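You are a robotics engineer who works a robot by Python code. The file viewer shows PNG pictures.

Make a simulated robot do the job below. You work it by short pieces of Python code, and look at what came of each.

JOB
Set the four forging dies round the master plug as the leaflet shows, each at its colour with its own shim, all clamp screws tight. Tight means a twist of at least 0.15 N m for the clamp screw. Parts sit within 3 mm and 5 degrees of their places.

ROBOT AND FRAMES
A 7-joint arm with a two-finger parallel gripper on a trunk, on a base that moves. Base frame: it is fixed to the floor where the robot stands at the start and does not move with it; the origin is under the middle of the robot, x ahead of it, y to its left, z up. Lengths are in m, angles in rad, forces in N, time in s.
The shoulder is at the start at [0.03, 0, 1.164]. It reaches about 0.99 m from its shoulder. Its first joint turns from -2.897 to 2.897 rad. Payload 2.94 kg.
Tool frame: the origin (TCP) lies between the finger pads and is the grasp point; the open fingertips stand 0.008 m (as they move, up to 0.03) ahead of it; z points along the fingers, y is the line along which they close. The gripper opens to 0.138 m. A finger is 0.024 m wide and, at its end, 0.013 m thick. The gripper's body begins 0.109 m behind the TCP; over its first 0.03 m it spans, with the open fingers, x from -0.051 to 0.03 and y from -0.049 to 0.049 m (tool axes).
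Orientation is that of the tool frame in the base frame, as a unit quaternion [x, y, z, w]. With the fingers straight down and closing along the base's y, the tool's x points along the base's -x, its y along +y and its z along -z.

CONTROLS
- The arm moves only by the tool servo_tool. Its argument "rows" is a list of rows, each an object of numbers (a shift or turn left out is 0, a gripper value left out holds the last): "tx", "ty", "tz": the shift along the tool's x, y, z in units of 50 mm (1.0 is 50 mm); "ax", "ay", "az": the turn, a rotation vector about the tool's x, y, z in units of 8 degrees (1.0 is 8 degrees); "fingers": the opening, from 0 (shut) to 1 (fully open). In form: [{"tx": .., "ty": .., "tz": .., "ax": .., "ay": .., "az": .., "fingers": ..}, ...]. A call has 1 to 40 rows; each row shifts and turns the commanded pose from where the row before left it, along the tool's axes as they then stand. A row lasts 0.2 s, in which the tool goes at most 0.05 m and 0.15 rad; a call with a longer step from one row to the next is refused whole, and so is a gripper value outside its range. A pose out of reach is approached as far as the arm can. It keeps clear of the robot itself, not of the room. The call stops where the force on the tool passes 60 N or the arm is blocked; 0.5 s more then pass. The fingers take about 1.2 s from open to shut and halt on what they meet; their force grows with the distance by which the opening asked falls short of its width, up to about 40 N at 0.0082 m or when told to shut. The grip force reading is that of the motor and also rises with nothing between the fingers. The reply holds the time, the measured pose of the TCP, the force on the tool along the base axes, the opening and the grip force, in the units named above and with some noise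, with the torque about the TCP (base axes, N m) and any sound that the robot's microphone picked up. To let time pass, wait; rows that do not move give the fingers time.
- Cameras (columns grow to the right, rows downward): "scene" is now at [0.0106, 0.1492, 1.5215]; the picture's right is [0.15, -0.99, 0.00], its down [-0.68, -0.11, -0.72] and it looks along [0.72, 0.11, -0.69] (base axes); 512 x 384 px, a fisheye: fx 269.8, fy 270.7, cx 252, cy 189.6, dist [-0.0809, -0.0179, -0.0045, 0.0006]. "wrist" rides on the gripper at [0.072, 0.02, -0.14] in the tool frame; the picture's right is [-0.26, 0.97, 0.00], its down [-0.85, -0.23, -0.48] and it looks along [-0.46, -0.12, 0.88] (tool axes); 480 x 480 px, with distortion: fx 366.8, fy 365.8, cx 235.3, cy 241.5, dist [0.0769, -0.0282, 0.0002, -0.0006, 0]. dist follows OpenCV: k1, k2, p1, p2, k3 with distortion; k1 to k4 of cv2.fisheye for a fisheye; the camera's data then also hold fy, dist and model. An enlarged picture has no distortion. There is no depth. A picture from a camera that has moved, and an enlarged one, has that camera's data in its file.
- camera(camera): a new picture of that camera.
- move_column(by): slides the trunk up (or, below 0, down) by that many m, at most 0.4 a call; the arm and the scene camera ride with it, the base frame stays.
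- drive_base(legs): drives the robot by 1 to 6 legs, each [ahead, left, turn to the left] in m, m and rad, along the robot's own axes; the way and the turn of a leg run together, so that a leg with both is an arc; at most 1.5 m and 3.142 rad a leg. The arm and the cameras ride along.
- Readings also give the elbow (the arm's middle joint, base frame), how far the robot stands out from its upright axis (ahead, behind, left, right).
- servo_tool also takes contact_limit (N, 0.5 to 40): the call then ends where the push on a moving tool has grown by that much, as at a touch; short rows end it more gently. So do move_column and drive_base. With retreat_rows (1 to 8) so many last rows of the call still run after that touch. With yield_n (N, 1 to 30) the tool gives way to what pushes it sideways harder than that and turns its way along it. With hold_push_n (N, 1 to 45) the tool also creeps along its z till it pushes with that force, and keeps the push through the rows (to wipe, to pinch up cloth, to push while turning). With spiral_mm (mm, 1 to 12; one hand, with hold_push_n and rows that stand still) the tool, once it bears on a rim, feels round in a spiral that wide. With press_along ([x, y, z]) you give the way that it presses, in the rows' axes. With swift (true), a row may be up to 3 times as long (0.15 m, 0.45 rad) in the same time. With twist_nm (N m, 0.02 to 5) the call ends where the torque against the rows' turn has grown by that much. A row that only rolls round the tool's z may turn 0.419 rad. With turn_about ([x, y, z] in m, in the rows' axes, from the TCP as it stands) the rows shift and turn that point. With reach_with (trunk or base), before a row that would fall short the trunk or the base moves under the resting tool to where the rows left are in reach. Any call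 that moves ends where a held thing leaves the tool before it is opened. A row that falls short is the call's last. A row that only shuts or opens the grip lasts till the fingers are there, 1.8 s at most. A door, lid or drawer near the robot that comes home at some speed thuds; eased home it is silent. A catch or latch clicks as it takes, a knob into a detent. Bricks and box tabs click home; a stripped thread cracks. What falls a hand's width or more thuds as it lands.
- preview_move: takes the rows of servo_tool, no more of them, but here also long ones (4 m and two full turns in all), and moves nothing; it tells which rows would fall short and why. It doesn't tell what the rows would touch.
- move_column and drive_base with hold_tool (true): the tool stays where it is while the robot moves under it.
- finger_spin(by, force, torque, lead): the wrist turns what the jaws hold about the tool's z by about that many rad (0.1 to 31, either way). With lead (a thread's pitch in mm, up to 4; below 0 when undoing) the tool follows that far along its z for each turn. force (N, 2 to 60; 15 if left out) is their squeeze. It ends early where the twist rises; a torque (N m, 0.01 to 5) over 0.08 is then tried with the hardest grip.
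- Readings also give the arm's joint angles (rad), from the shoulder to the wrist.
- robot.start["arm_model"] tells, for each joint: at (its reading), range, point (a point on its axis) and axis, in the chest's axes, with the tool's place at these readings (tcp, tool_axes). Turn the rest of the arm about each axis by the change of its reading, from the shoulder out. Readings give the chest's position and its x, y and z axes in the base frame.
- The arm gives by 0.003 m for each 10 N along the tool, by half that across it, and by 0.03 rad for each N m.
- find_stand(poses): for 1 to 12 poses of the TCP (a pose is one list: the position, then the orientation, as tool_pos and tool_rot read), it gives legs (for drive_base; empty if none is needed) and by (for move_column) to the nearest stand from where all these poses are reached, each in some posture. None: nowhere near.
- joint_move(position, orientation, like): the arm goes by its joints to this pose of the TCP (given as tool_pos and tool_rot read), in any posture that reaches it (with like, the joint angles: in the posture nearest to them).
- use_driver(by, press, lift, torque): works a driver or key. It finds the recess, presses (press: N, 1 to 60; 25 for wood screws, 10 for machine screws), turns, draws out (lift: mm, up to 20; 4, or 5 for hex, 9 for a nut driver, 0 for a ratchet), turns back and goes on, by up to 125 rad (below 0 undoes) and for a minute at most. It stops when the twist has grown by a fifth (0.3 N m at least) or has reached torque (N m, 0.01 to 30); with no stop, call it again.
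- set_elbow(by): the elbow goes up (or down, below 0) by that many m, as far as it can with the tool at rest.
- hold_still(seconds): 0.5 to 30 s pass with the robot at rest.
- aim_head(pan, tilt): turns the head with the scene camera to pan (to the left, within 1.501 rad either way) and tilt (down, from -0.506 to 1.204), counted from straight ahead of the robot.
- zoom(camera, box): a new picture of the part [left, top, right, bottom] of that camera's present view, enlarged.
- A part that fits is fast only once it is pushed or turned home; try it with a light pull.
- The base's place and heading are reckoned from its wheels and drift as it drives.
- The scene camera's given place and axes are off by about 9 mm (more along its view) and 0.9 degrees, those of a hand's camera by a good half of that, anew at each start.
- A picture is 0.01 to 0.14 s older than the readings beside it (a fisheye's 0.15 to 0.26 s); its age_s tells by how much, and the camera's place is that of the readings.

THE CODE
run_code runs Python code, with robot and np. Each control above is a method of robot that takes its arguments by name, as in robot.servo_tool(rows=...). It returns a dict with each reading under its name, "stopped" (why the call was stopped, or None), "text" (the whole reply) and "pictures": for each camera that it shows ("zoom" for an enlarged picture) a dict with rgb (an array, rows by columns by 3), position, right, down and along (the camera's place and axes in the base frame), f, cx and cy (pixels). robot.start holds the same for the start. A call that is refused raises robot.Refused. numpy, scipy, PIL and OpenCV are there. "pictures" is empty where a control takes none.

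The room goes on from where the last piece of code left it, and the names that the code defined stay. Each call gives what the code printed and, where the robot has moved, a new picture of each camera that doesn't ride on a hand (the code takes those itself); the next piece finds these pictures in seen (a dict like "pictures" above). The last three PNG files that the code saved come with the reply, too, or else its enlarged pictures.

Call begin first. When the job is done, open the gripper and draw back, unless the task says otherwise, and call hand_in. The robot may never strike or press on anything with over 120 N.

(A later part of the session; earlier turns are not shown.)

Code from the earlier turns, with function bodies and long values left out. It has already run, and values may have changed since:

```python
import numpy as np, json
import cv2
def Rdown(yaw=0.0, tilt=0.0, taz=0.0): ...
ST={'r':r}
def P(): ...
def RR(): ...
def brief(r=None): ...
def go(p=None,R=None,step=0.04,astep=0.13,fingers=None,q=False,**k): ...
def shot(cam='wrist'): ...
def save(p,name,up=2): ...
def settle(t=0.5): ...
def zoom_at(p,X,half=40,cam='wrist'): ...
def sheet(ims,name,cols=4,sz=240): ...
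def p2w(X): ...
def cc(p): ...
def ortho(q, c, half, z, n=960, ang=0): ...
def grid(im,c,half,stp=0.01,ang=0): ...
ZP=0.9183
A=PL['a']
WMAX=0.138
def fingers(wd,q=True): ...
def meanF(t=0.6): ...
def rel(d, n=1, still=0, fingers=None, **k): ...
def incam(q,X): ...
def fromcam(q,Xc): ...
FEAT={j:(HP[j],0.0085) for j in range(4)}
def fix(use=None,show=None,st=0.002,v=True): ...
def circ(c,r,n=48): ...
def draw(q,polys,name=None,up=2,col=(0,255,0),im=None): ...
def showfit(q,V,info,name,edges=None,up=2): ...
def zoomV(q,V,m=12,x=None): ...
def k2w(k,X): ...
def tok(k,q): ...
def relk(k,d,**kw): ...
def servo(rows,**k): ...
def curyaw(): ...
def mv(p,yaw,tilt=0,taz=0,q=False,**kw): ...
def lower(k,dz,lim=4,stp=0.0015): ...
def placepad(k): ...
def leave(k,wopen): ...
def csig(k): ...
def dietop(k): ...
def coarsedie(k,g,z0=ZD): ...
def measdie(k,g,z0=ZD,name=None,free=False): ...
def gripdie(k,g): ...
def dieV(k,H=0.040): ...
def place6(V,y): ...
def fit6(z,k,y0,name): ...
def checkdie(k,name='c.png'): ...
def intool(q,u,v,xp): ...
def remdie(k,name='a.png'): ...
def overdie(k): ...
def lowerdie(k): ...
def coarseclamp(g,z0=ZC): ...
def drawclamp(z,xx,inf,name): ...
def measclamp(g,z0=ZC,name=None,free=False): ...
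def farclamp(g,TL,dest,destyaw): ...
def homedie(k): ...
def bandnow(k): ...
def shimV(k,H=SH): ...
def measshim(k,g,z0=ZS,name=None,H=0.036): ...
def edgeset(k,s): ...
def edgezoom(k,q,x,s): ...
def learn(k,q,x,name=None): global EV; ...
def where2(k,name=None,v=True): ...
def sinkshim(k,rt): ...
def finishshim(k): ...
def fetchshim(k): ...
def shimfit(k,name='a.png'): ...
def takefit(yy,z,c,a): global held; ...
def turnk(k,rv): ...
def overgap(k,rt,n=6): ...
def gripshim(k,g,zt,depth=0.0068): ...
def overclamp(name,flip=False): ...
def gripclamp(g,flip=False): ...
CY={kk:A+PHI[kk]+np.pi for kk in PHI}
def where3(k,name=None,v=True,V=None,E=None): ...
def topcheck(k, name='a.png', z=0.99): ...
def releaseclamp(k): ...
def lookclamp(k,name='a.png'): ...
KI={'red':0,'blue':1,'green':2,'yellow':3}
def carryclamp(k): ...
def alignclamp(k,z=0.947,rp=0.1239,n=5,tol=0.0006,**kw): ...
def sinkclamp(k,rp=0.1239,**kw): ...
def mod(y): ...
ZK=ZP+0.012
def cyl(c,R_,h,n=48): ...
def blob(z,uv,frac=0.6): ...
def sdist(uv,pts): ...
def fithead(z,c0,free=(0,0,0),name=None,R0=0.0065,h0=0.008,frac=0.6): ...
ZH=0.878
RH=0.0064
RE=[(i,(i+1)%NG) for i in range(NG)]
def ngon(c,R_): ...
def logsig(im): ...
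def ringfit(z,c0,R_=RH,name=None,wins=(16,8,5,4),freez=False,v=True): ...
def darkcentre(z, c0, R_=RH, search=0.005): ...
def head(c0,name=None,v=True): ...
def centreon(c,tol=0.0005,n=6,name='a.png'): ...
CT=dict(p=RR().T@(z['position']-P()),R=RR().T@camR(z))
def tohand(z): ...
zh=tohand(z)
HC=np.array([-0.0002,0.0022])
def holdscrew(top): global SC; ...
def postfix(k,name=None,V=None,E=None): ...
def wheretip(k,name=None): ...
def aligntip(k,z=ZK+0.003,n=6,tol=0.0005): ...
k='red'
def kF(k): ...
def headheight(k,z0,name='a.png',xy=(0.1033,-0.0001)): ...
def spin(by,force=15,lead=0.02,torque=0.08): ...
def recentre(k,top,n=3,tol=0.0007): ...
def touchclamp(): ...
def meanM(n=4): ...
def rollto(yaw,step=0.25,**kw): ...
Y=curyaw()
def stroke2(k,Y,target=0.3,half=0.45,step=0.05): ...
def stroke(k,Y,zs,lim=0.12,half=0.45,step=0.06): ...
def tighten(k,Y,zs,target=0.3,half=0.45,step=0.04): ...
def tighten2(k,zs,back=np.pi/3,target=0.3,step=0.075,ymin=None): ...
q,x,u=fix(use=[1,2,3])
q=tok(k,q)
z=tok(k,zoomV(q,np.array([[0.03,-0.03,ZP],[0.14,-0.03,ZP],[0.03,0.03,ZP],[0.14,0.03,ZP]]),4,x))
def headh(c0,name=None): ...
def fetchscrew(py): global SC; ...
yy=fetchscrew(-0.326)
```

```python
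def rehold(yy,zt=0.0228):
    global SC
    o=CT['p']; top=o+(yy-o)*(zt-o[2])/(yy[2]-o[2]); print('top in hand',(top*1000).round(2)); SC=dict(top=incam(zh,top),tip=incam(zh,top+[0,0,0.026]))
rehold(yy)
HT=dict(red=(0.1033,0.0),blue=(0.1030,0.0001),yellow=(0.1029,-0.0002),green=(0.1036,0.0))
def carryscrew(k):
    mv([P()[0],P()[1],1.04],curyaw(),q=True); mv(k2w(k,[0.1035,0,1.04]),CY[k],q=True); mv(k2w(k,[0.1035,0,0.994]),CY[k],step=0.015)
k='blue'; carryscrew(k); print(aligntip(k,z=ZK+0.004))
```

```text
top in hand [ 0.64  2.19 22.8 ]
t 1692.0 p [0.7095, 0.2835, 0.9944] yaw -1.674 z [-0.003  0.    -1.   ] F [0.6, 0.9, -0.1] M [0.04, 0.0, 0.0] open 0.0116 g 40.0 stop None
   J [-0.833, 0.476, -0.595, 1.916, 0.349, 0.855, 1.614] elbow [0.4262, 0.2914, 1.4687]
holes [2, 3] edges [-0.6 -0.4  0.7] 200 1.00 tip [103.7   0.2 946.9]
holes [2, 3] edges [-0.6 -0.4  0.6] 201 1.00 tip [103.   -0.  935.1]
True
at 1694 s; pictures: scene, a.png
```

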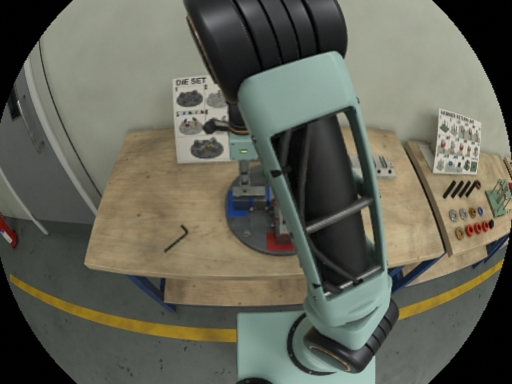

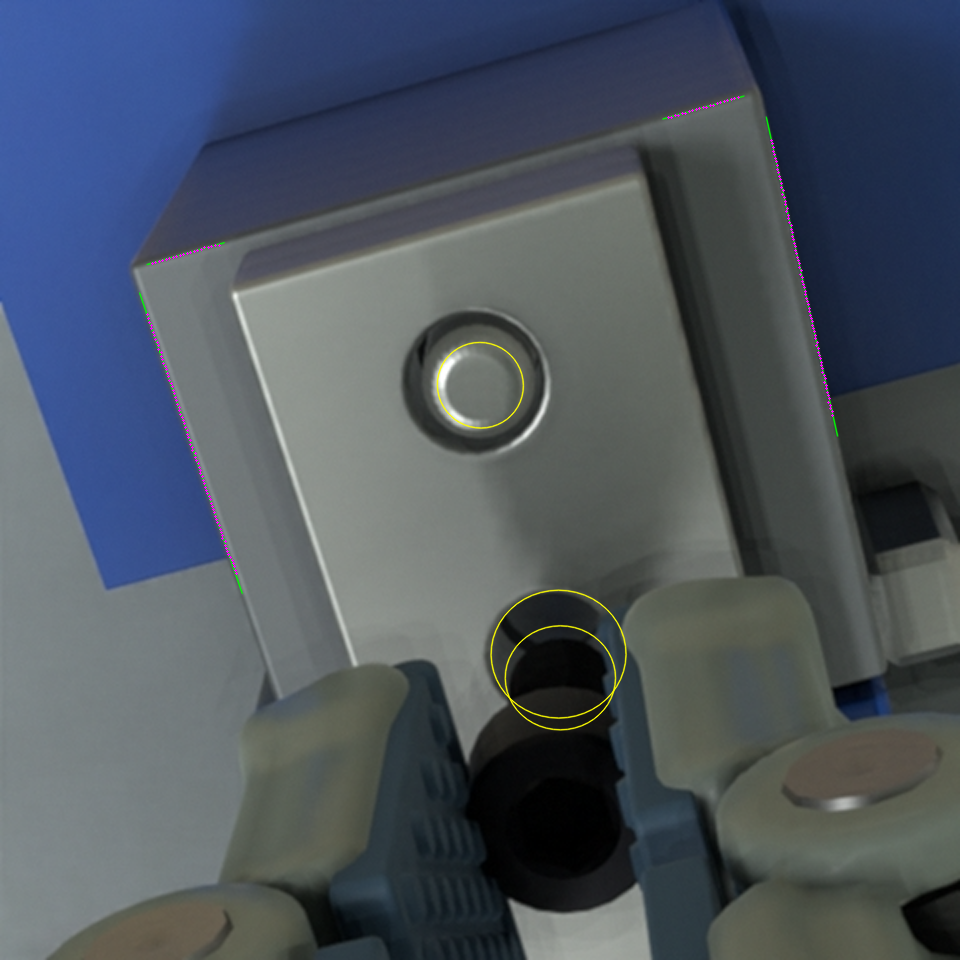

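```python
def insertscrew(k):
    f0=meanF(); tip=wheretip(k); r=relk(k,[0.0002,0,0.9255-tip[2]],n=9,contact_limit=3); tip=wheretip(k); print(r['stopped'],meanF()-f0)
    if r['stopped'] and tip[2]>0.924: return False
    r=relk(k,[0.7*(0.1032-tip[0]),-0.7*tip[1],-0.002],n=2,contact_limit=3); tip=wheretip(k)
    hit=r['stopped'] or lower(k,0.010,lim=3,stp=0.001); tip=wheretip(k,'a.png'); brief()
    if not hit: return False
    rel([0,0,-0.0012],n=2); t0=wheretip(k); print(kF(k))
    for d in ([0.001,0,0],[-0.002,0,0],[0.001,0.001,0],[0,-0.002,0],[0,0.001,0]):
        relk(k,d,n=2); tip=wheretip(k); print('   ',d,kF(k).round(1))
    return True
print(insertscrew(k)); brief()
```

```text
holes [2, 3] edges [-0.6 -0.4  0.2] 201 1.00 tip [103.   -0.1 935.2]
holes [2, 3] edges [-0.6 -0.5  0.1] 201 1.00 tip [103.   -0.2 925.5]
None [0.17 0.35 0.06]
holes [2, 3] edges [-0.6 -0.3  0.9] 201 1.00 tip [103.2  -0.3 923.7]
  touch; F [0.9, 0.2, 0.4] M [0.03, 0.03, 0.0]
holes [2] edges [ 0.  -0.1  0.6] 201 1.00 tip [104.2   0.1 920. ]
t 1702.3 p [0.71, 0.2845, 0.9652] yaw -1.674 z [-0.003  0.    -1.   ] F [0.8, 0.3, 0.3] M [0.01, 0.01, -0.01] open 0.0116 g 40.0 stop None
holes [2] edges [-0.  -0.1  0.7] 201 1.00 tip [104.2   0.1 919.9]
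[ 2.2075 -0.2572  2.39  ]
holes [2] edges [-0.  -0.1  0.5] 201 1.00 tip [104.2   0.1 919.9]
    [0.001, 0, 0] [0.7 0.  2.9]
holes [2] edges [-0.6 -0.9 -1.5] 201 1.00 tip [104.    0.1 919.1]
    [-0.002, 0, 0] [ 4.2 -0.2  2. ]
holes [2] edges [-0.7 -0.8 -1.1] 201 1.00 tip [104.1   0.1 919.1]
    [0.001, 0.001, 0] [ 2.4 -1.9  2. ]
holes [2] edges [-0.6 -0.8 -1.4] 201 1.00 tip [104.1   0.1 919.1]
    [0, -0.002, 0] [2.6 1.6 3.2]
holes [2] edges [-0.6 -0.8 -1.4] 201 1.00 tip [104.1   0.1 919.1]
    [0, 0.001, 0] [2.4 1.8 3. ]
True
t 1712.1 p [0.7101, 0.2845, 0.9652] yaw -1.673 z [-0.003  0.003 -1.   ] F [-1.2, 2.6, 3.3] M [0.06, 0.0, 0.03] open 0.0116 g 40.1 stop None
at 1712 s; pictures: scene, a.png
```

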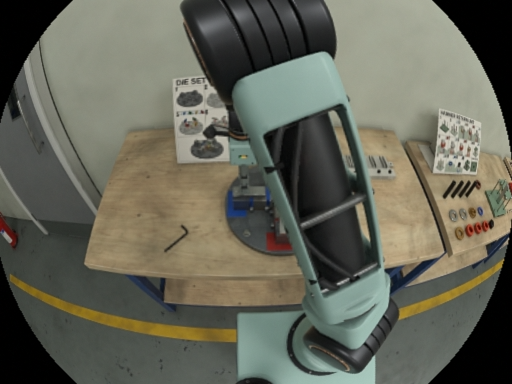

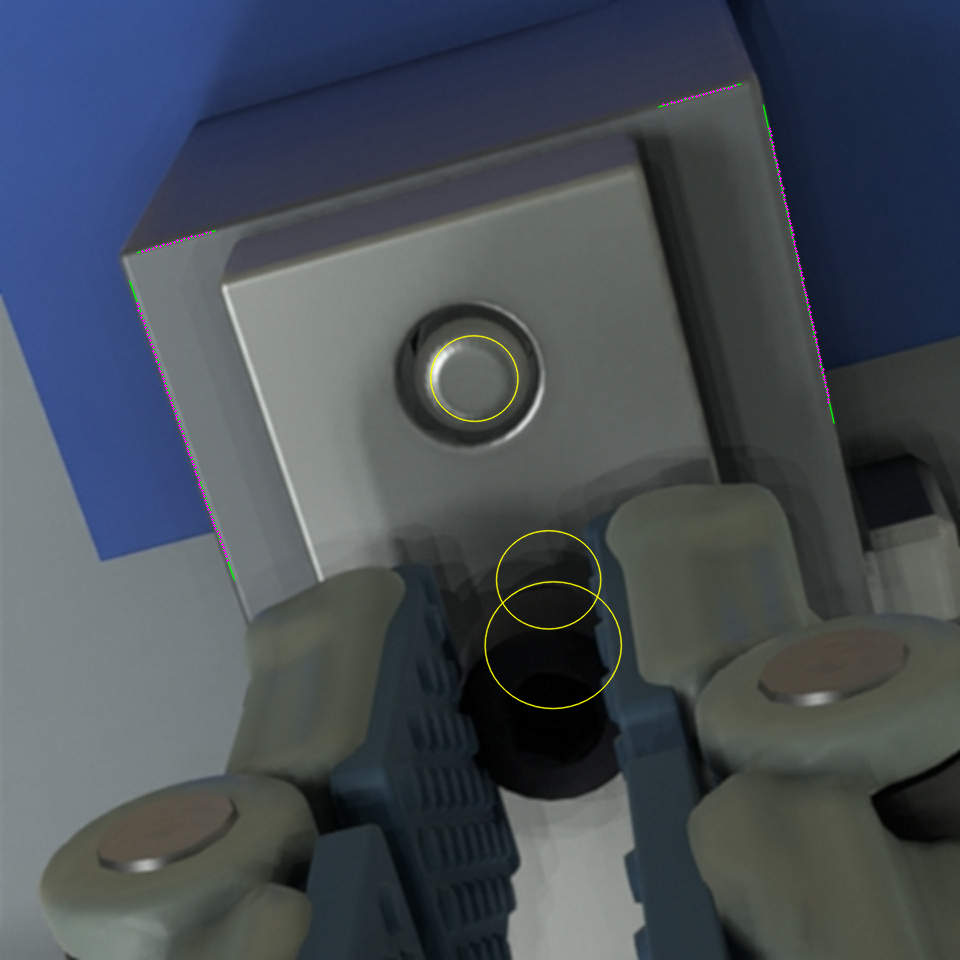

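```python
def startscrew(k):
    for i in range(2):
        F=kF(k); relk(k,[0.0004*F[0] if abs(F[0])>1.2 else 0,0.0004*F[1] if abs(F[1])>1.2 else 0,0.0003*(F[2]-2)]); 
    print(kF(k)); Y=curyaw()
    r=spin(6.28,lead=1.0); fingers(0.022); mv(P(),Y); top,th=recentre(k,np.array([0,0,0.9428])); zt=touchclamp(); top,th=headheight(k,top[2])
    rel([0,0,zt+0.0038-P()[2]],n=2); brief(); top,th=recentre(k,top); brief(); return Y,zt,top
Y,zt,top=startscrew(k)
```

```text
[ 0.7285 -0.5388 -0.15  ]
['time_s: 1738.5', 'tool_pos: [0.7086, 0.2846, 0.9649]', 'mean force: [-0.32, 0.16, 0.07]', 'moment: [0.01, -0.01, 0.04]', 'opening: 0.0182', 'grip_force: 0.1', 'joint angles: [-0.73, 0.503, -0.468, 1.939, 0.325, 0.771, 1.635]', 'fingers rolled: 6.283', 'strokes: 4'] None
t 1739.7 p [0.7086, 0.2849, 0.9649] yaw -1.673 z [-0.    -0.003 -1.   ] F [-0.6, 0.5, -0.7] M [0.0, 0.02, -0.02] open 0.022 g 0.0 stop None
   J [-0.738, 0.506, -0.473, 1.936, 0.316, 0.775, 1.646] elbow [0.4425, 0.2838, 1.4639]
holes [2] edges [-0.4 -0.2  1.5] 201 1.00 | top [103.4   0.2 942.4] 232 1.0 gap under head 4.1 | off fingers [-0.  -0.2] depth 3.3
fingertips on the clamp at TCP z 0.9599
holes [2] edges [-0.1 -0.   1.7] 200 1.00 | top [103.4   0.2 942.6] 239 0.95 gap under head 4.3 | off fingers [-0.2 -0.3] depth 9.5
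t 1744.4 p [0.7089, 0.2838, 0.9625] yaw -1.673 z [-0.    -0.003 -1.   ] F [-0.5, -0.5, -1.1] M [-0.01, -0.01, 0.01] open 0.022 g 0.0 stop None
holes [2] edges [-0.5 -0.4  1.1] 200 1.00 | top [103.4   0.2 942. ] 236 0.97 gap under head 3.7 | off fingers [-0.  -0.2] depth 6.7
t 1744.9 p [0.709, 0.2839, 0.9625] yaw -1.673 z [-0.    -0.003 -1.   ] F [-0.4, 0.8, -0.3] M [0.04, 0.01, 0.01] open 0.022 g 0.0 stop None
at 1745 s; pictures: scene, a.png
```

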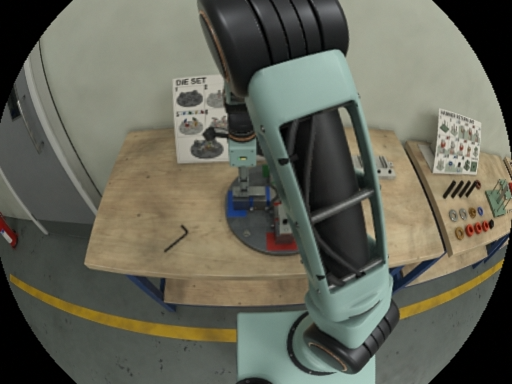

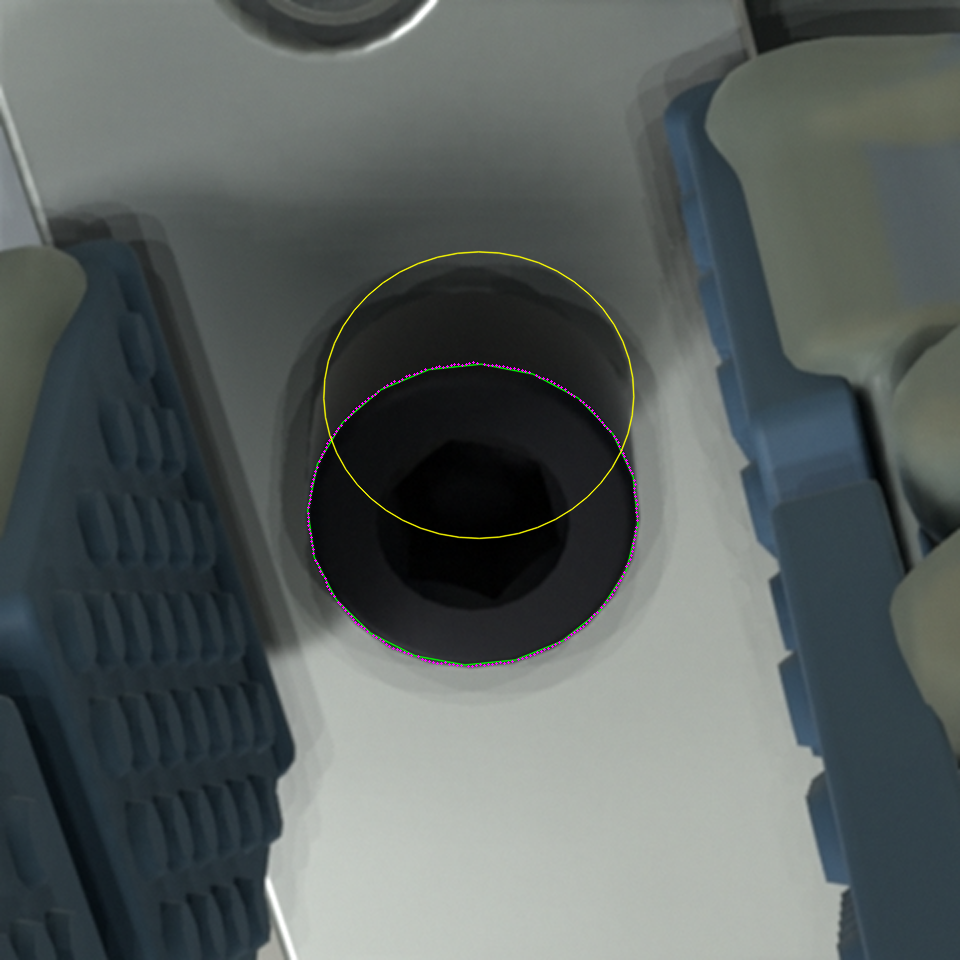

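```python
rel([0,0,0.0008]); brief()
r=spin(27,torque=0.3)
fingers(0.022); mv(P(),Y); top,th=recentre(k,np.array([0,0,0.9385])); brief()
```

```text
t 1745.2 p [0.7088, 0.2854, 0.963] yaw -1.673 z [-0.    -0.003 -1.   ] F [0.0, -0.6, -0.3] M [0.0, 0.0, 0.01] open 0.022 g 0.1 stop None
['time_s: 1807.6', 'tool_pos: [0.7082, 0.2829, 0.9618]', 'mean force: [-0.1, 0.12, -0.73]', 'moment: [0.0, -0.04, -0.03]', 'opening: 0.0193', 'grip_force: 0.0', 'joint angles: [-0.967, 0.618, -0.791, 1.922, 0.578, 0.867, 3.014]', 'fingers rolled: 20.42', 'strokes: 8'] None
t 1811.6 p [0.7083, 0.2842, 0.9622] yaw -1.670 z [ 0.007  0.001 -1.   ] F [-0.1, -0.7, -0.1] M [-0.02, -0.03, 0.0] open 0.0216 g 0.0 stop None
   J [-0.74, 0.506, -0.476, 1.948, 0.326, 0.756, 1.635] elbow [0.4421, 0.283, 1.4635]
holes [2] edges [-0.8 -0.7  0.1] 201 1.00 | top [103.4   0.2 937.9] 233 1.0 gap under head -0.4 | off fingers [ 0.7 -0.1] depth 3.2
holes [2] edges [-0.8 -0.7 -0. ] 201 1.00 | top [103.4   0.2 937.9] 232 1.0 gap under head -0.4 | off fingers [ 0.7 -0.1] depth 3.1
t 1812.8 p [0.7084, 0.2831, 0.9621] yaw -1.676 z [ 0.007 -0.002 -1.   ] F [0.5, -0.6, 0.4] M [0.02, 0.0, 0.0] open 0.0216 g 0.1 stop None
at 1813 s; pictures: scene, a.png
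```

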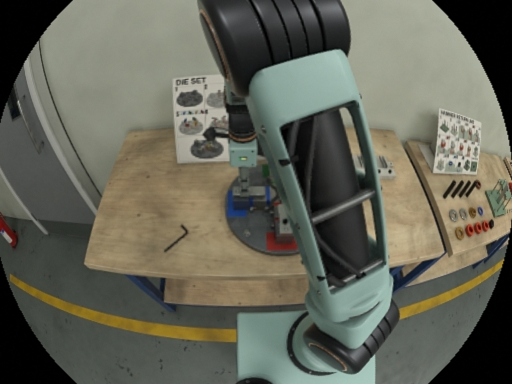

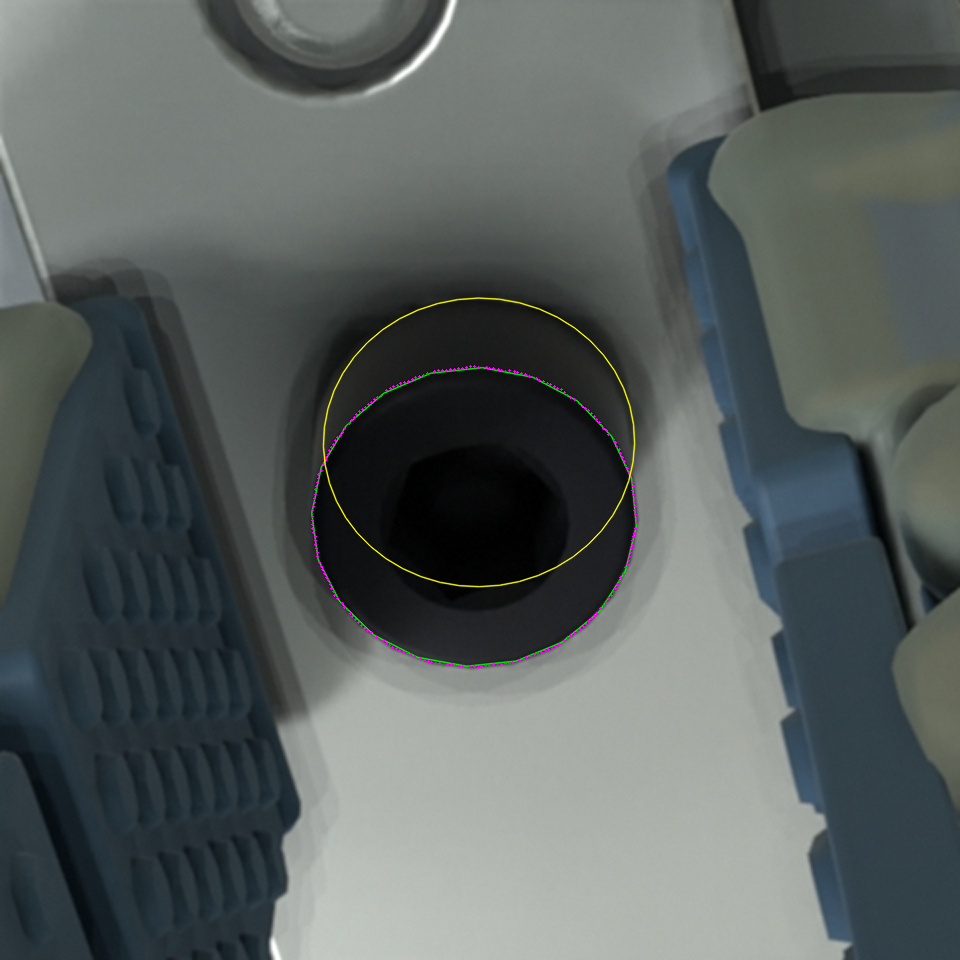

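```python
print(r['text'][-200:])
zs=zt+0.0014
for i in range(9):
    st,m=stroke(k,Y,zs,lim=0.15)
    if st: break
```

```text
0.283, 0.283, 0.283]
chest position: [0.2387, 0.1824, 1.1641]
chest axes: [[0.9935, -0.1141, 0.0], [0.1141, 0.9935, 0.0], [0.0, 0.0, 1.0]]
head pan, tilt: [0.0, 0.901]
fingers rolled: 20.42
strokes: 8
rolled 0.89 Mz 0.00 -> 0.02, held -0.02 F [0.4 0.2 0.1] open 0.0116 z 0.9612 0.9610 None []
rolled 0.90 Mz -0.01 -> 0.00, held -0.01 F [-0.8 -0.4 -3.6] open 0.012 z 0.9616 0.9615 None []
rolled 0.90 Mz 0.02 -> 0.08, held 0.02 F [ 0.  -0.3  0. ] open 0.0116 z 0.9613 0.9612 None []
rolled 0.65 Mz 0.06 -> 0.06, held 0.04 F [0.2 0.2 0.3] open 0.0126 z 0.9614 0.9608 stopped in row 13: the torque grew by the amount asked; the commanded pose is now the measured one []
at 1848 s; pictures: scene
```

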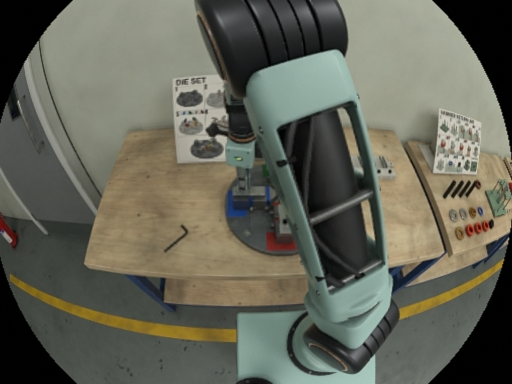

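```python
def hexpic():
    settle(); q=tohand(cc(shot())); zz=tohand(cc(zoom_at(q,np.array([0,0.002,0.0245]),40))); c1=darkcentre(zz,np.array([0,0.002,0.0245]),search=0.003)
    im=ortho(zz,c1[:2],0.008,c1[2],320)[:,::-1].astype(np.float32); im=cv2.GaussianBlur(im,(0,0),1.5); lo=np.percentile(im[110:210,110:210],2); hi=np.percentile(im[60:260,60:260],85)*1.25
    im=np.clip((im-lo)/(hi-lo),0,1)**0.7*255
    # turn the picture into the pocket's frame
    M=cv2.getRotationMatrix2D((160,160),np.degrees(curyaw()-Y),1); return cv2.warpAffine(im.astype(np.uint8),M,(320,320))
def hardstroke(k,zs,a0=0.55,a1=-0.5,step=0.075,target=0.45):
    fingers(0.021); rollto(Y+a0,twist_nm=0.12)
    if ST['r']['stopped']: brief(); raise RuntimeError('met something')
    if abs(P()[2]-zs)>0.0007: rel([0,0,zs-P()[2]])
    fingers(0.0); m0=meanM(1); y0=curyaw(); log=[]; ms=[]; print('start Mz %.2f'%m0[2],'F',meanF().round(1),'z %.4f'%P()[2],'open',ST['r']['opening'])
    while curyaw()>Y+a1+0.01:
        st=min(step,curyaw()-Y-a1); r=servo([dict(az=float(np.degrees(st)/8))],twist_nm=0.45); m=r['moment'][2]; ms.append(m); log.append('%.2f:%.2f(%.1f)'%(y0-curyaw(),m,r['opening']*1000))
        s=[l for l in r['text'].split('\n') if 'sound' in l or 'hear' in l]
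        if s: print(s)
        if m>target or r['stopped']: break
    print(' '.join(log),'F',meanF().round(1),'z %.4f'%P()[2])
    fingers(0.021); rollto(Y); return max(ms)
fingers(0.021); rollto(Y); pics=[hexpic()]
for i in range(3):
    m=hardstroke(k,zs); pics.append(hexpic())
sheet(pics,'b.png',4,320)
```

```text
start Mz 0.02 F [0.  0.2 0.1] z 0.9608 open 0.0131
0.07:0.22(13.1) 0.15:0.15(13.1) 0.22:0.13(13.1) 0.30:0.08(13.1) 0.37:0.06(12.6) 0.46:0.01(12.6) 0.52:-0.03(12.4) 0.60:-0.08(12.0) 0.67:0.01(11.3) 0.75:0.00(11.3) 0.82:0.16(11.3) 0.90:0.17(11.3) 0.97:0.16(11.3) 1.04:0.23(11.3) 1.06:0.16(11.3) F [-1.2 -2.2 -2.9] z 0.9605
start Mz 0.08 F [-0.2  0.   0.1] z 0.9609 open 0.0118
0.06:0.19(11.8) 0.13:0.27(11.8) 0.22:0.26(12.0) 0.29:0.30(12.0) 0.37:0.09(12.0) 0.43:0.38(12.0) 0.52:0.24(12.1) 0.59:0.26(12.1) 0.66:0.19(12.9) 0.74:0.25(12.9) 0.81:0.23(13.4) 0.89:0.24(13.4) 0.97:0.17(13.4) 1.04:0.08(13.4) F [0.3 0.1 0.1] z 0.9608
start Mz 0.04 F [-0.3 -0.5  0. ] z 0.9610 open 0.0131
0.07:0.07(13.1) 0.16:0.04(12.8) 0.23:-0.02(12.4) 0.30:-0.03(12.4) 0.38:-0.07(11.6) 0.45:0.15(11.6) 0.52:0.25(12.0) 0.59:0.29(12.0) 0.67:0.29(12.5) 0.75:0.27(12.7) 0.82:0.23(12.7) 0.89:0.24(13.2) 0.97:0.19(13.2) 1.05:0.15(13.2) F [-0.   0.3 -0.1] z 0.9611
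at 1892 s; pictures: scene, b.png
```

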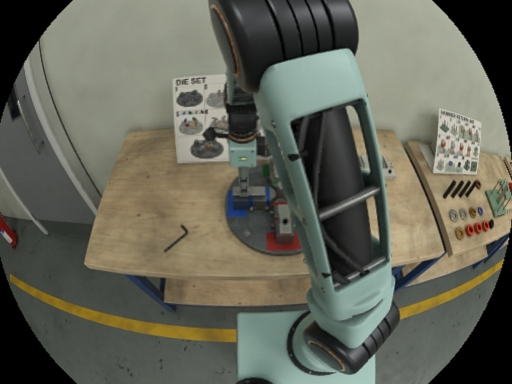

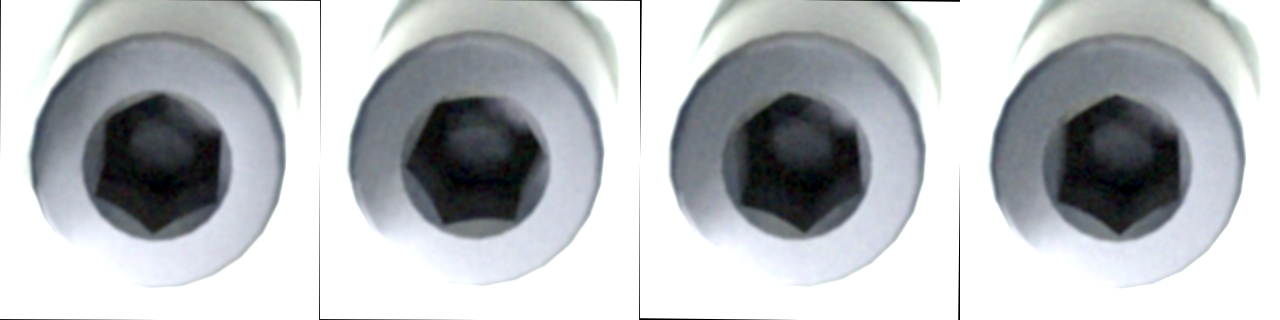

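```python
def leavescrew(k):
    top,th=headheight(k,0.938,name=None); r=go(P()+[0,0,0.03],Rdown(Y),step=0.008,contact_limit=6,q=True); assert not r['stopped']; FEAT.pop(KI[k],None)
leavescrew(k)
yy=fetchscrew(-0.376); rehold(yy,0.0238)
```

```text
holes [2] edges [-0.2 -0.2  1.3] 201 1.00 | top [103.4   0.2 937.7] 232 1.0 gap under head -0.6 | off fingers [-0.6 -0.6] depth 3.3
head [ 780.9 -204.8  878. ] 223 1.0 off fingers [ 3.4 -1.1] depth -10.9
rack touch 0.8999
head [ 782. -203.  878.] 231 0.89 off fingers [-0.7 -0.5] depth 3.6
head [ 782.7 -203.6  878. ] 233 0.9 off fingers [ 0.2 -0.5] depth 3.5
t 1908.6 p [0.7817, -0.2028, 0.9017] yaw -0.106 z [ 0.006 -0.004 -1.   ] F [-0.1, -0.6, 0.0] M [-0.02, -0.01, 0.0] open 0.0118 g 39.7 stop None
head [ 782.8 -203.2  878. ] 180 0.83 off fingers [ 0.2 -0.1] depth 3.5
[ 0.15  0.16 -0.17]
t 1914.8 p [0.7815, -0.2045, 0.9344] yaw -0.106 z [ 0.006 -0.006 -1.   ] F [0.7, 0.5, 0.1] M [-0.03, -0.02, 0.0] open 0.0118 g 39.5 stop None
ring [-0.06  2.05 24.9 ] 174 0.8
top in hand [ 0.41  2.17 23.8 ]
at 1915 s; pictures: scene, a.png, b.png
```

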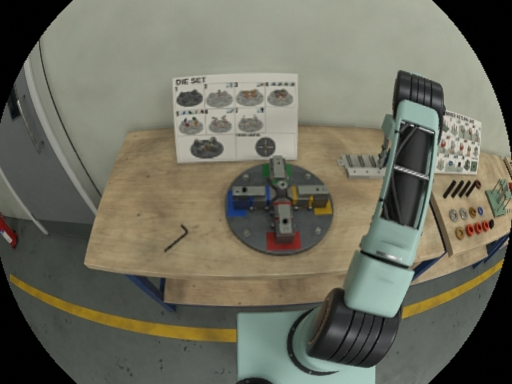

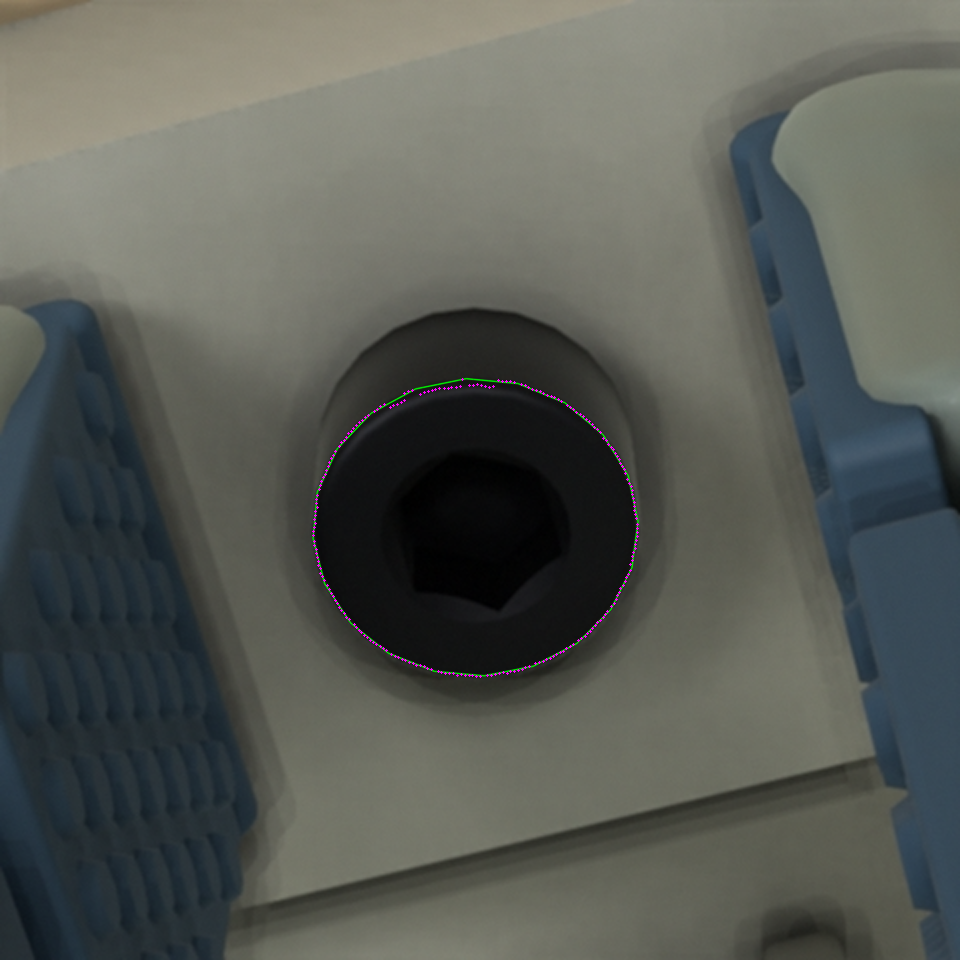

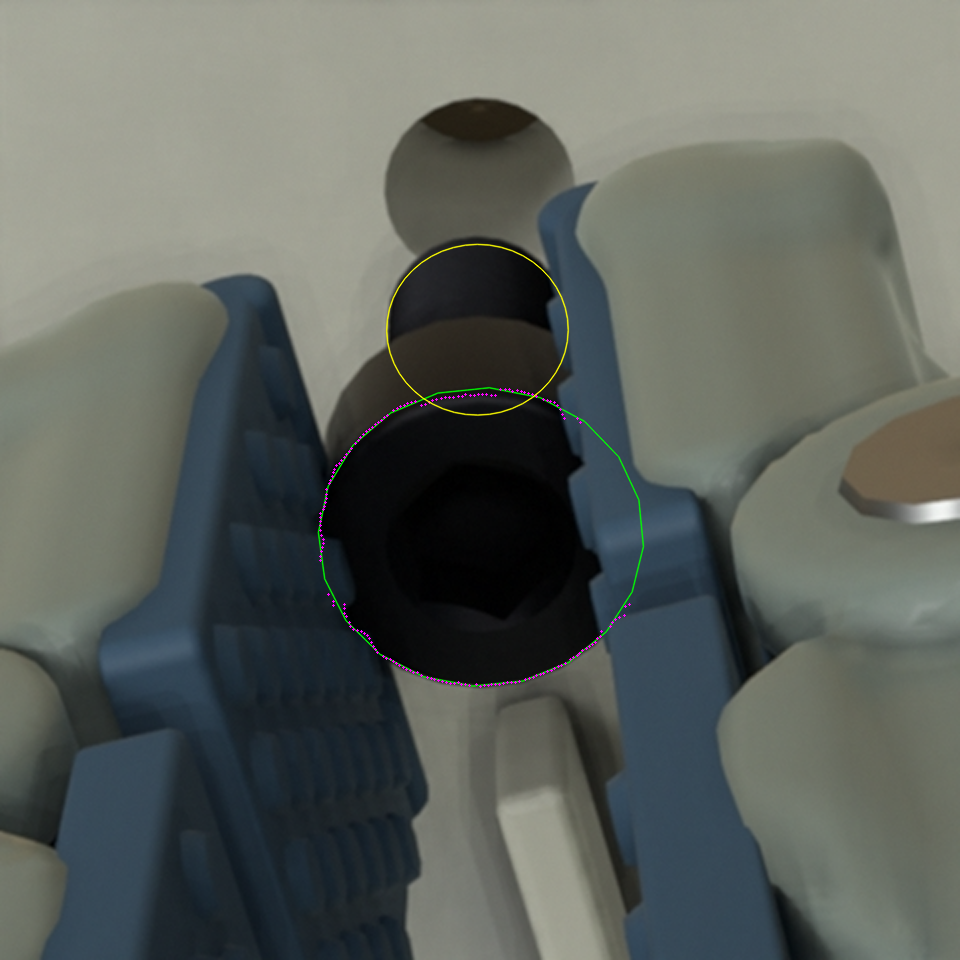

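```python
k='yellow'; HT[k]=(0.1032,-0.0002); carryscrew(k); ok=aligntip(k,z=ZK+0.004); print(ok)
```

```text
t 1920.6 p [0.6864, 0.0782, 0.9947] yaw 1.469 z [ 0.008 -0.    -1.   ] F [-0.5, -0.1, 0.6] M [0.03, -0.02, -0.01] open 0.0118 g 39.7 stop None
   J [0.25, 0.351, 0.15, 2.009, -0.072, 0.777, -1.639] elbow [0.4157, 0.1268, 1.487]
no holes
holes [] edges [ 1.7  0.3 -0.8] 201 1.00 tip [102.6  -1.6 945.9]
no holes
holes [] edges [ 1.2  0.9 -1.3] 201 1.00 tip [104.   -1.1 935.4]
no holes
holes [] edges [ 1.9  1.2 -1.9] 201 1.00 tip [103.8   0.5 934.7]
no holes
holes [] edges [ 0.7  0.1 -2.1] 201 1.00 tip [103.   -0.5 935.6]
True
at 1925 s; pictures: scene, a.png
```

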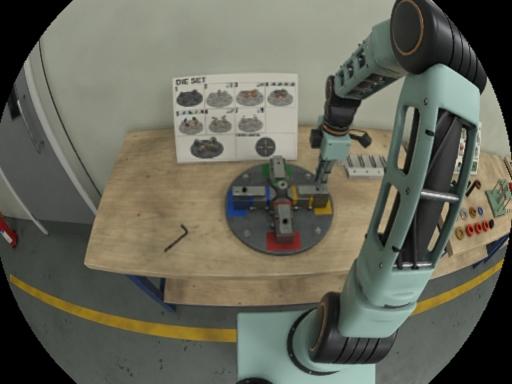

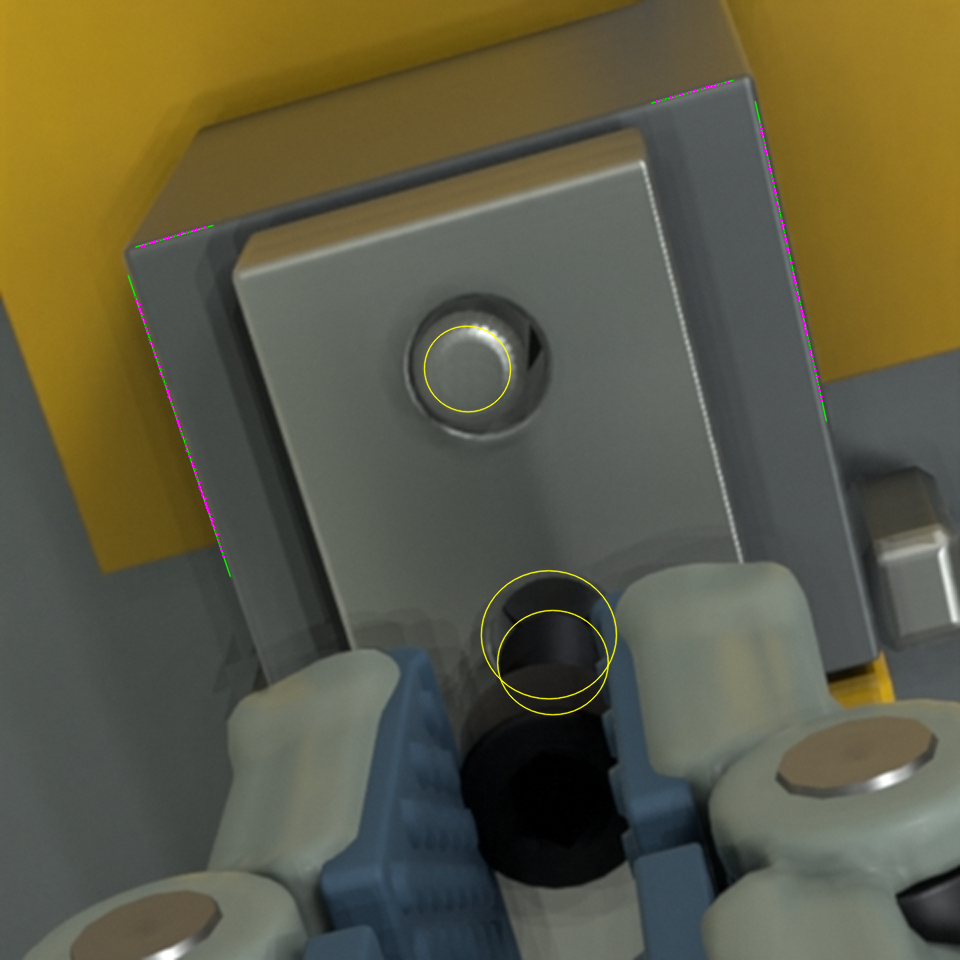

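```python
print(insertscrew(k)); brief()
```

```text
no holes
holes [] edges [ 0.7  0.2 -2. ] 201 1.00 tip [103.   -0.5 935.6]
no holes
holes [] edges [ 2.1  0.7 -2.3] 202 0.61 tip [103.4  -0.4 923.6]
None [-0.34 -0.23 -0.36]
no holes
holes [] edges [ 0.3  0.6 -0.5] 201 1.00 tip [103.8   0.6 924.9]
  touch; F [-0.5, 0.4, 0.9] M [0.02, 0.07, -0.01]
no holes
holes [] edges [-0.1  1.  -0.8] 201 1.00 tip [103.5  -0.1 919.5]
t 1932.4 p [0.6873, 0.0771, 0.9686] yaw 1.469 z [ 0.006 -0.    -1.   ] F [-1.9, 0.2, 0.7] M [0.0, 0.1, 0.0] open 0.0118 g 40.1 stop None
no holes
holes [] edges [-0.2  1.  -0.5] 201 1.00 tip [103.5  -0.1 919.5]
[ 0.1249 -0.7311  2.58  ]
no holes
holes [] edges [-0.1  1.1 -0.5] 201 1.00 tip [103.5  -0.1 919.5]
    [0.001, 0, 0] [-1.7 -2.8  2.6]
no holes
holes [] edges [-0.1  0.9 -0.6] 201 1.00 tip [103.5  -0.1 919.6]
    [-0.002, 0, 0] [ 1.7 -3.1  2.9]
no holes
holes [] edges [-0.2  1.  -0.2] 201 1.00 tip [103.5  -0.1 919.5]
    [0.001, 0.001, 0] [ 1.9 -4.4  3.4]
no holes
holes [] edges [-0.1  1.  -0.7] 201 1.00 tip [103.5  -0.1 919.5]
    [0, -0.002, 0] [-0.3 -1.2  4.9]
no holes
holes [] edges [-0.2  1.  -0.3] 201 1.00 tip [103.5  -0.1 919.5]
    [0, 0.001, 0] [ 0.2 -1.   4.8]
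True
t 1942.3 p [0.6872, 0.0772, 0.9686] yaw 1.468 z [ 0.008 -0.    -1.   ] F [-1.1, -0.5, 5.4] M [-0.03, 0.09, 0.01] open 0.0118 g 39.3 stop None
at 1942 s; pictures: scene, a.png
```

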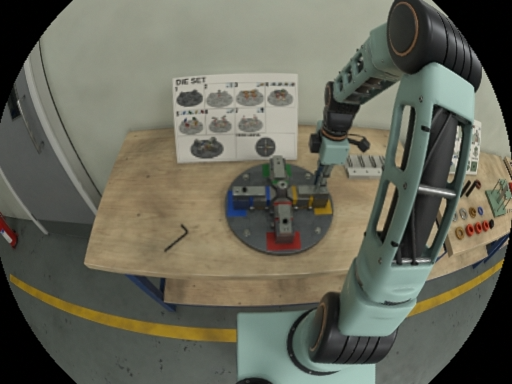

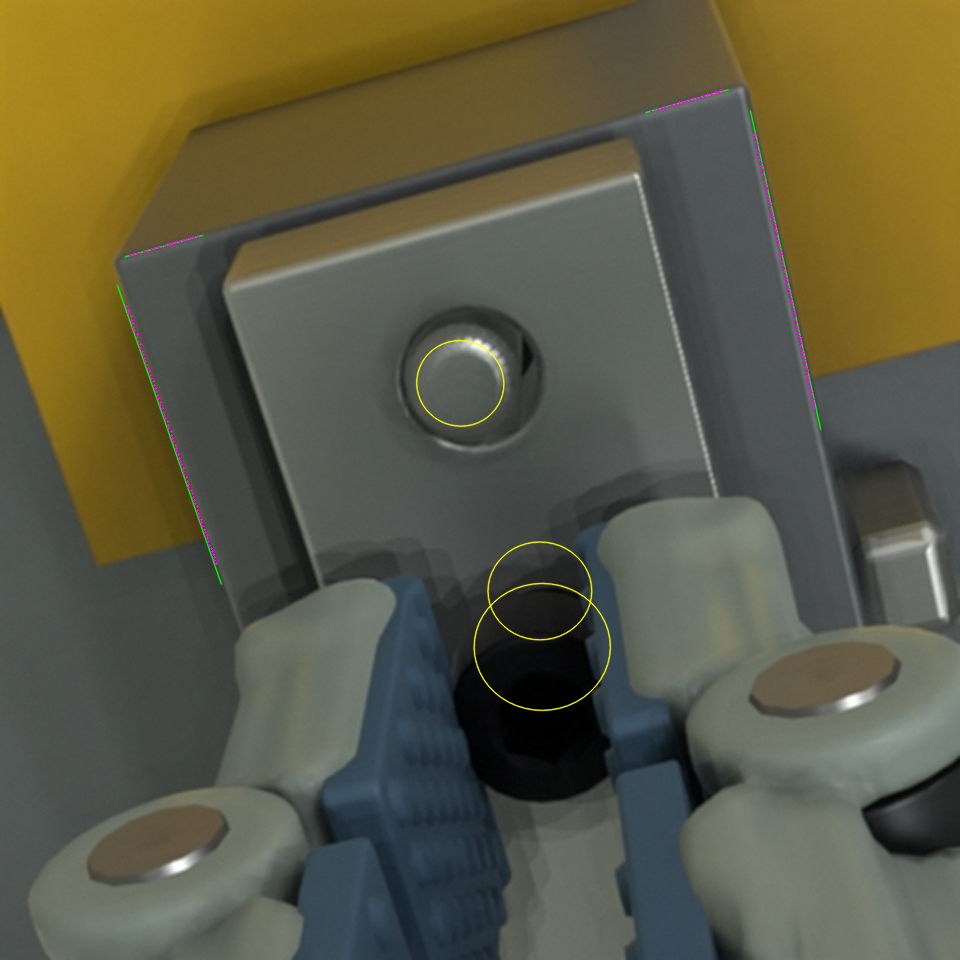

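```python
Y,zt,top=startscrew(k)
```

```text
[ 1.0324 -0.2666  2.57  ]
['time_s: 1961.2', 'tool_pos: [0.6882, 0.0767, 0.9665]', 'mean force: [0.73, -0.43, -0.16]', 'moment: [0.03, -0.02, 0.04]', 'opening: 0.0183', 'grip_force: 0.3', 'joint angles: [-0.298, 0.454, -0.504, 2.016, 0.323, 0.745, 1.152]', 'fingers rolled: 6.283', 'strokes: 3'] None
t 1967.9 p [0.6879, 0.0768, 0.9659] yaw 1.472 z [ 0.  0. -1.] F [-0.5, -0.1, -0.5] M [0.0, -0.02, 0.04] open 0.0219 g 0.0 stop None
   J [0.307, 0.419, 0.218, 2.016, -0.134, 0.721, -1.592] elbow [0.4308, 0.1095, 1.4784]
no holes
holes [] edges [-0.7  0.6 -1.8] 201 1.00 | top [103.3  -0.2 942.8] 232 0.93 gap under head 4.5 | off fingers [ 0.2 -0.7] depth 3.2
no holes
holes [] edges [ 0.4  1.3 -1.5] 201 0.82 | top [103.3  -0.3 941.9] 232 0.89 gap under head 3.6 | off fingers [-0.5 -0.6] depth 3.7
fingertips on the clamp at TCP z 0.9589
no holes
holes [] edges [ 1.1  0.8 -0.9] 201 0.99 | top [103.3  -0.2 942.5] 241 0.87 gap under head 4.2 | off fingers [-0.  -0.3] depth 10.1
t 1973.4 p [0.6871, 0.0774, 0.9621] yaw 1.470 z [ 0.  0. -1.] F [0.0, -0.5, 0.0] M [-0.06, 0.0, -0.04] open 0.0219 g 0.0 stop None
no holes
holes [] edges [ 1.  -0.6 -0.7] 201 1.00 | top [103.3  -0.2 942.3] 235 0.86 gap under head 4.0 | off fingers [-0.9 -0.2] depth 6.6
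no holes
holes [] edges [ 1.4  2.6 -0.8] 201 1.00 | top [103.3  -0.2 942.2] 237 0.85 gap under head 3.9 | off fingers [ 0.2 -0.2] depth 6.6
t 1974.8 p [0.6889, 0.0756, 0.9633] yaw 1.472 z [ 0.  0. -1.] F [0.4, -0.6, 0.0] M [0.01, -0.01, -0.01] open 0.0219 g 0.0 stop None
at 1975 s; pictures: scene, a.png
```

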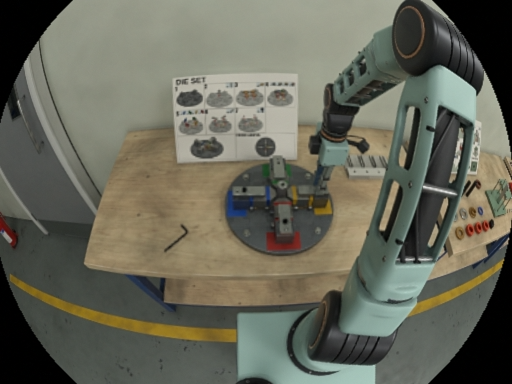

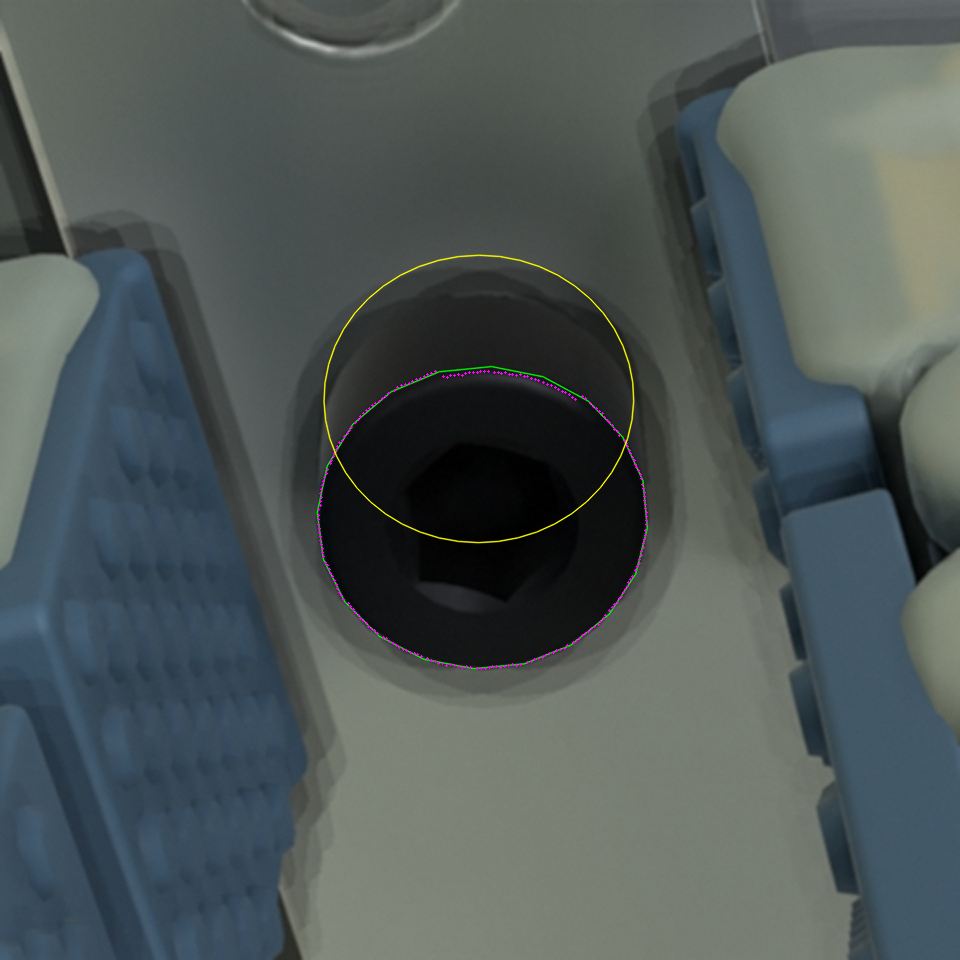

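```python
r=spin(20.4,torque=0.3)
fingers(0.022); mv(P(),Y); top,th=recentre(k,np.array([0,0,0.9385])); brief()
zs=zt+0.002
for i in range(9):
    st,m=stroke(k,Y,zs,lim=0.15)
    if st: break
```

```text
['time_s: 2039.1', 'tool_pos: [0.688, 0.0761, 0.9616]', 'mean force: [0.06, 0.42, 1.18]', 'moment: [-0.02, 0.0, -0.03]', 'opening: 0.0397', 'grip_force: 0.0', 'joint angles: [-0.545, 0.56, -0.819, 2.018, 0.571, 0.803, 2.534]', 'fingers rolled: 20.403', 'strokes: 7'] None
t 2048.3 p [0.6884, 0.0765, 0.9612] yaw 1.460 z [-0.001  0.007 -1.   ] F [-0.6, -0.4, 0.9] M [0.02, 0.01, 0.02] open 0.0217 g 0.2 stop None
   J [0.363, 0.438, 0.284, 2.011, -0.173, 0.721, -1.55] elbow [0.4334, 0.1023, 1.475]
no holes
holes [] edges [-0.1  0.7 -1.7] 200 1.00 | top [103.3  -0.2 938.6] 232 0.88 gap under head 0.3 | off fingers [ 0.2 -0.1] depth 3.5
t 2048.8 p [0.6883, 0.0759, 0.9612] yaw 1.458 z [-0.004  0.007 -1.   ] F [-0.7, 0.2, -0.6] M [-0.01, 0.02, -0.01] open 0.0217 g 0.2 stop None
rolled 0.89 Mz 0.00 -> 0.01, held -0.03 F [-0.2 -0.1 -0.3] open 0.0114 z 0.9612 0.9610 None []
rolled 0.89 Mz 0.02 -> 0.01, held -0.00 F [-0.   0.1  0.2] open 0.0116 z 0.9599 0.9619 None []
rolled 0.90 Mz 0.00 -> 0.06, held 0.04 F [2.7 0.  2.8] open 0.0113 z 0.9609 0.9609 None []
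rolled 0.67 Mz 0.04 -> 0.04, held 0.03 F [-0.1 -0.2  0.3] open 0.0124 z 0.9605 0.9605 stopped in row 13: the torque grew by the amount asked; the commanded pose is now the measured one []
at 2085 s; pictures: scene, a.png
```

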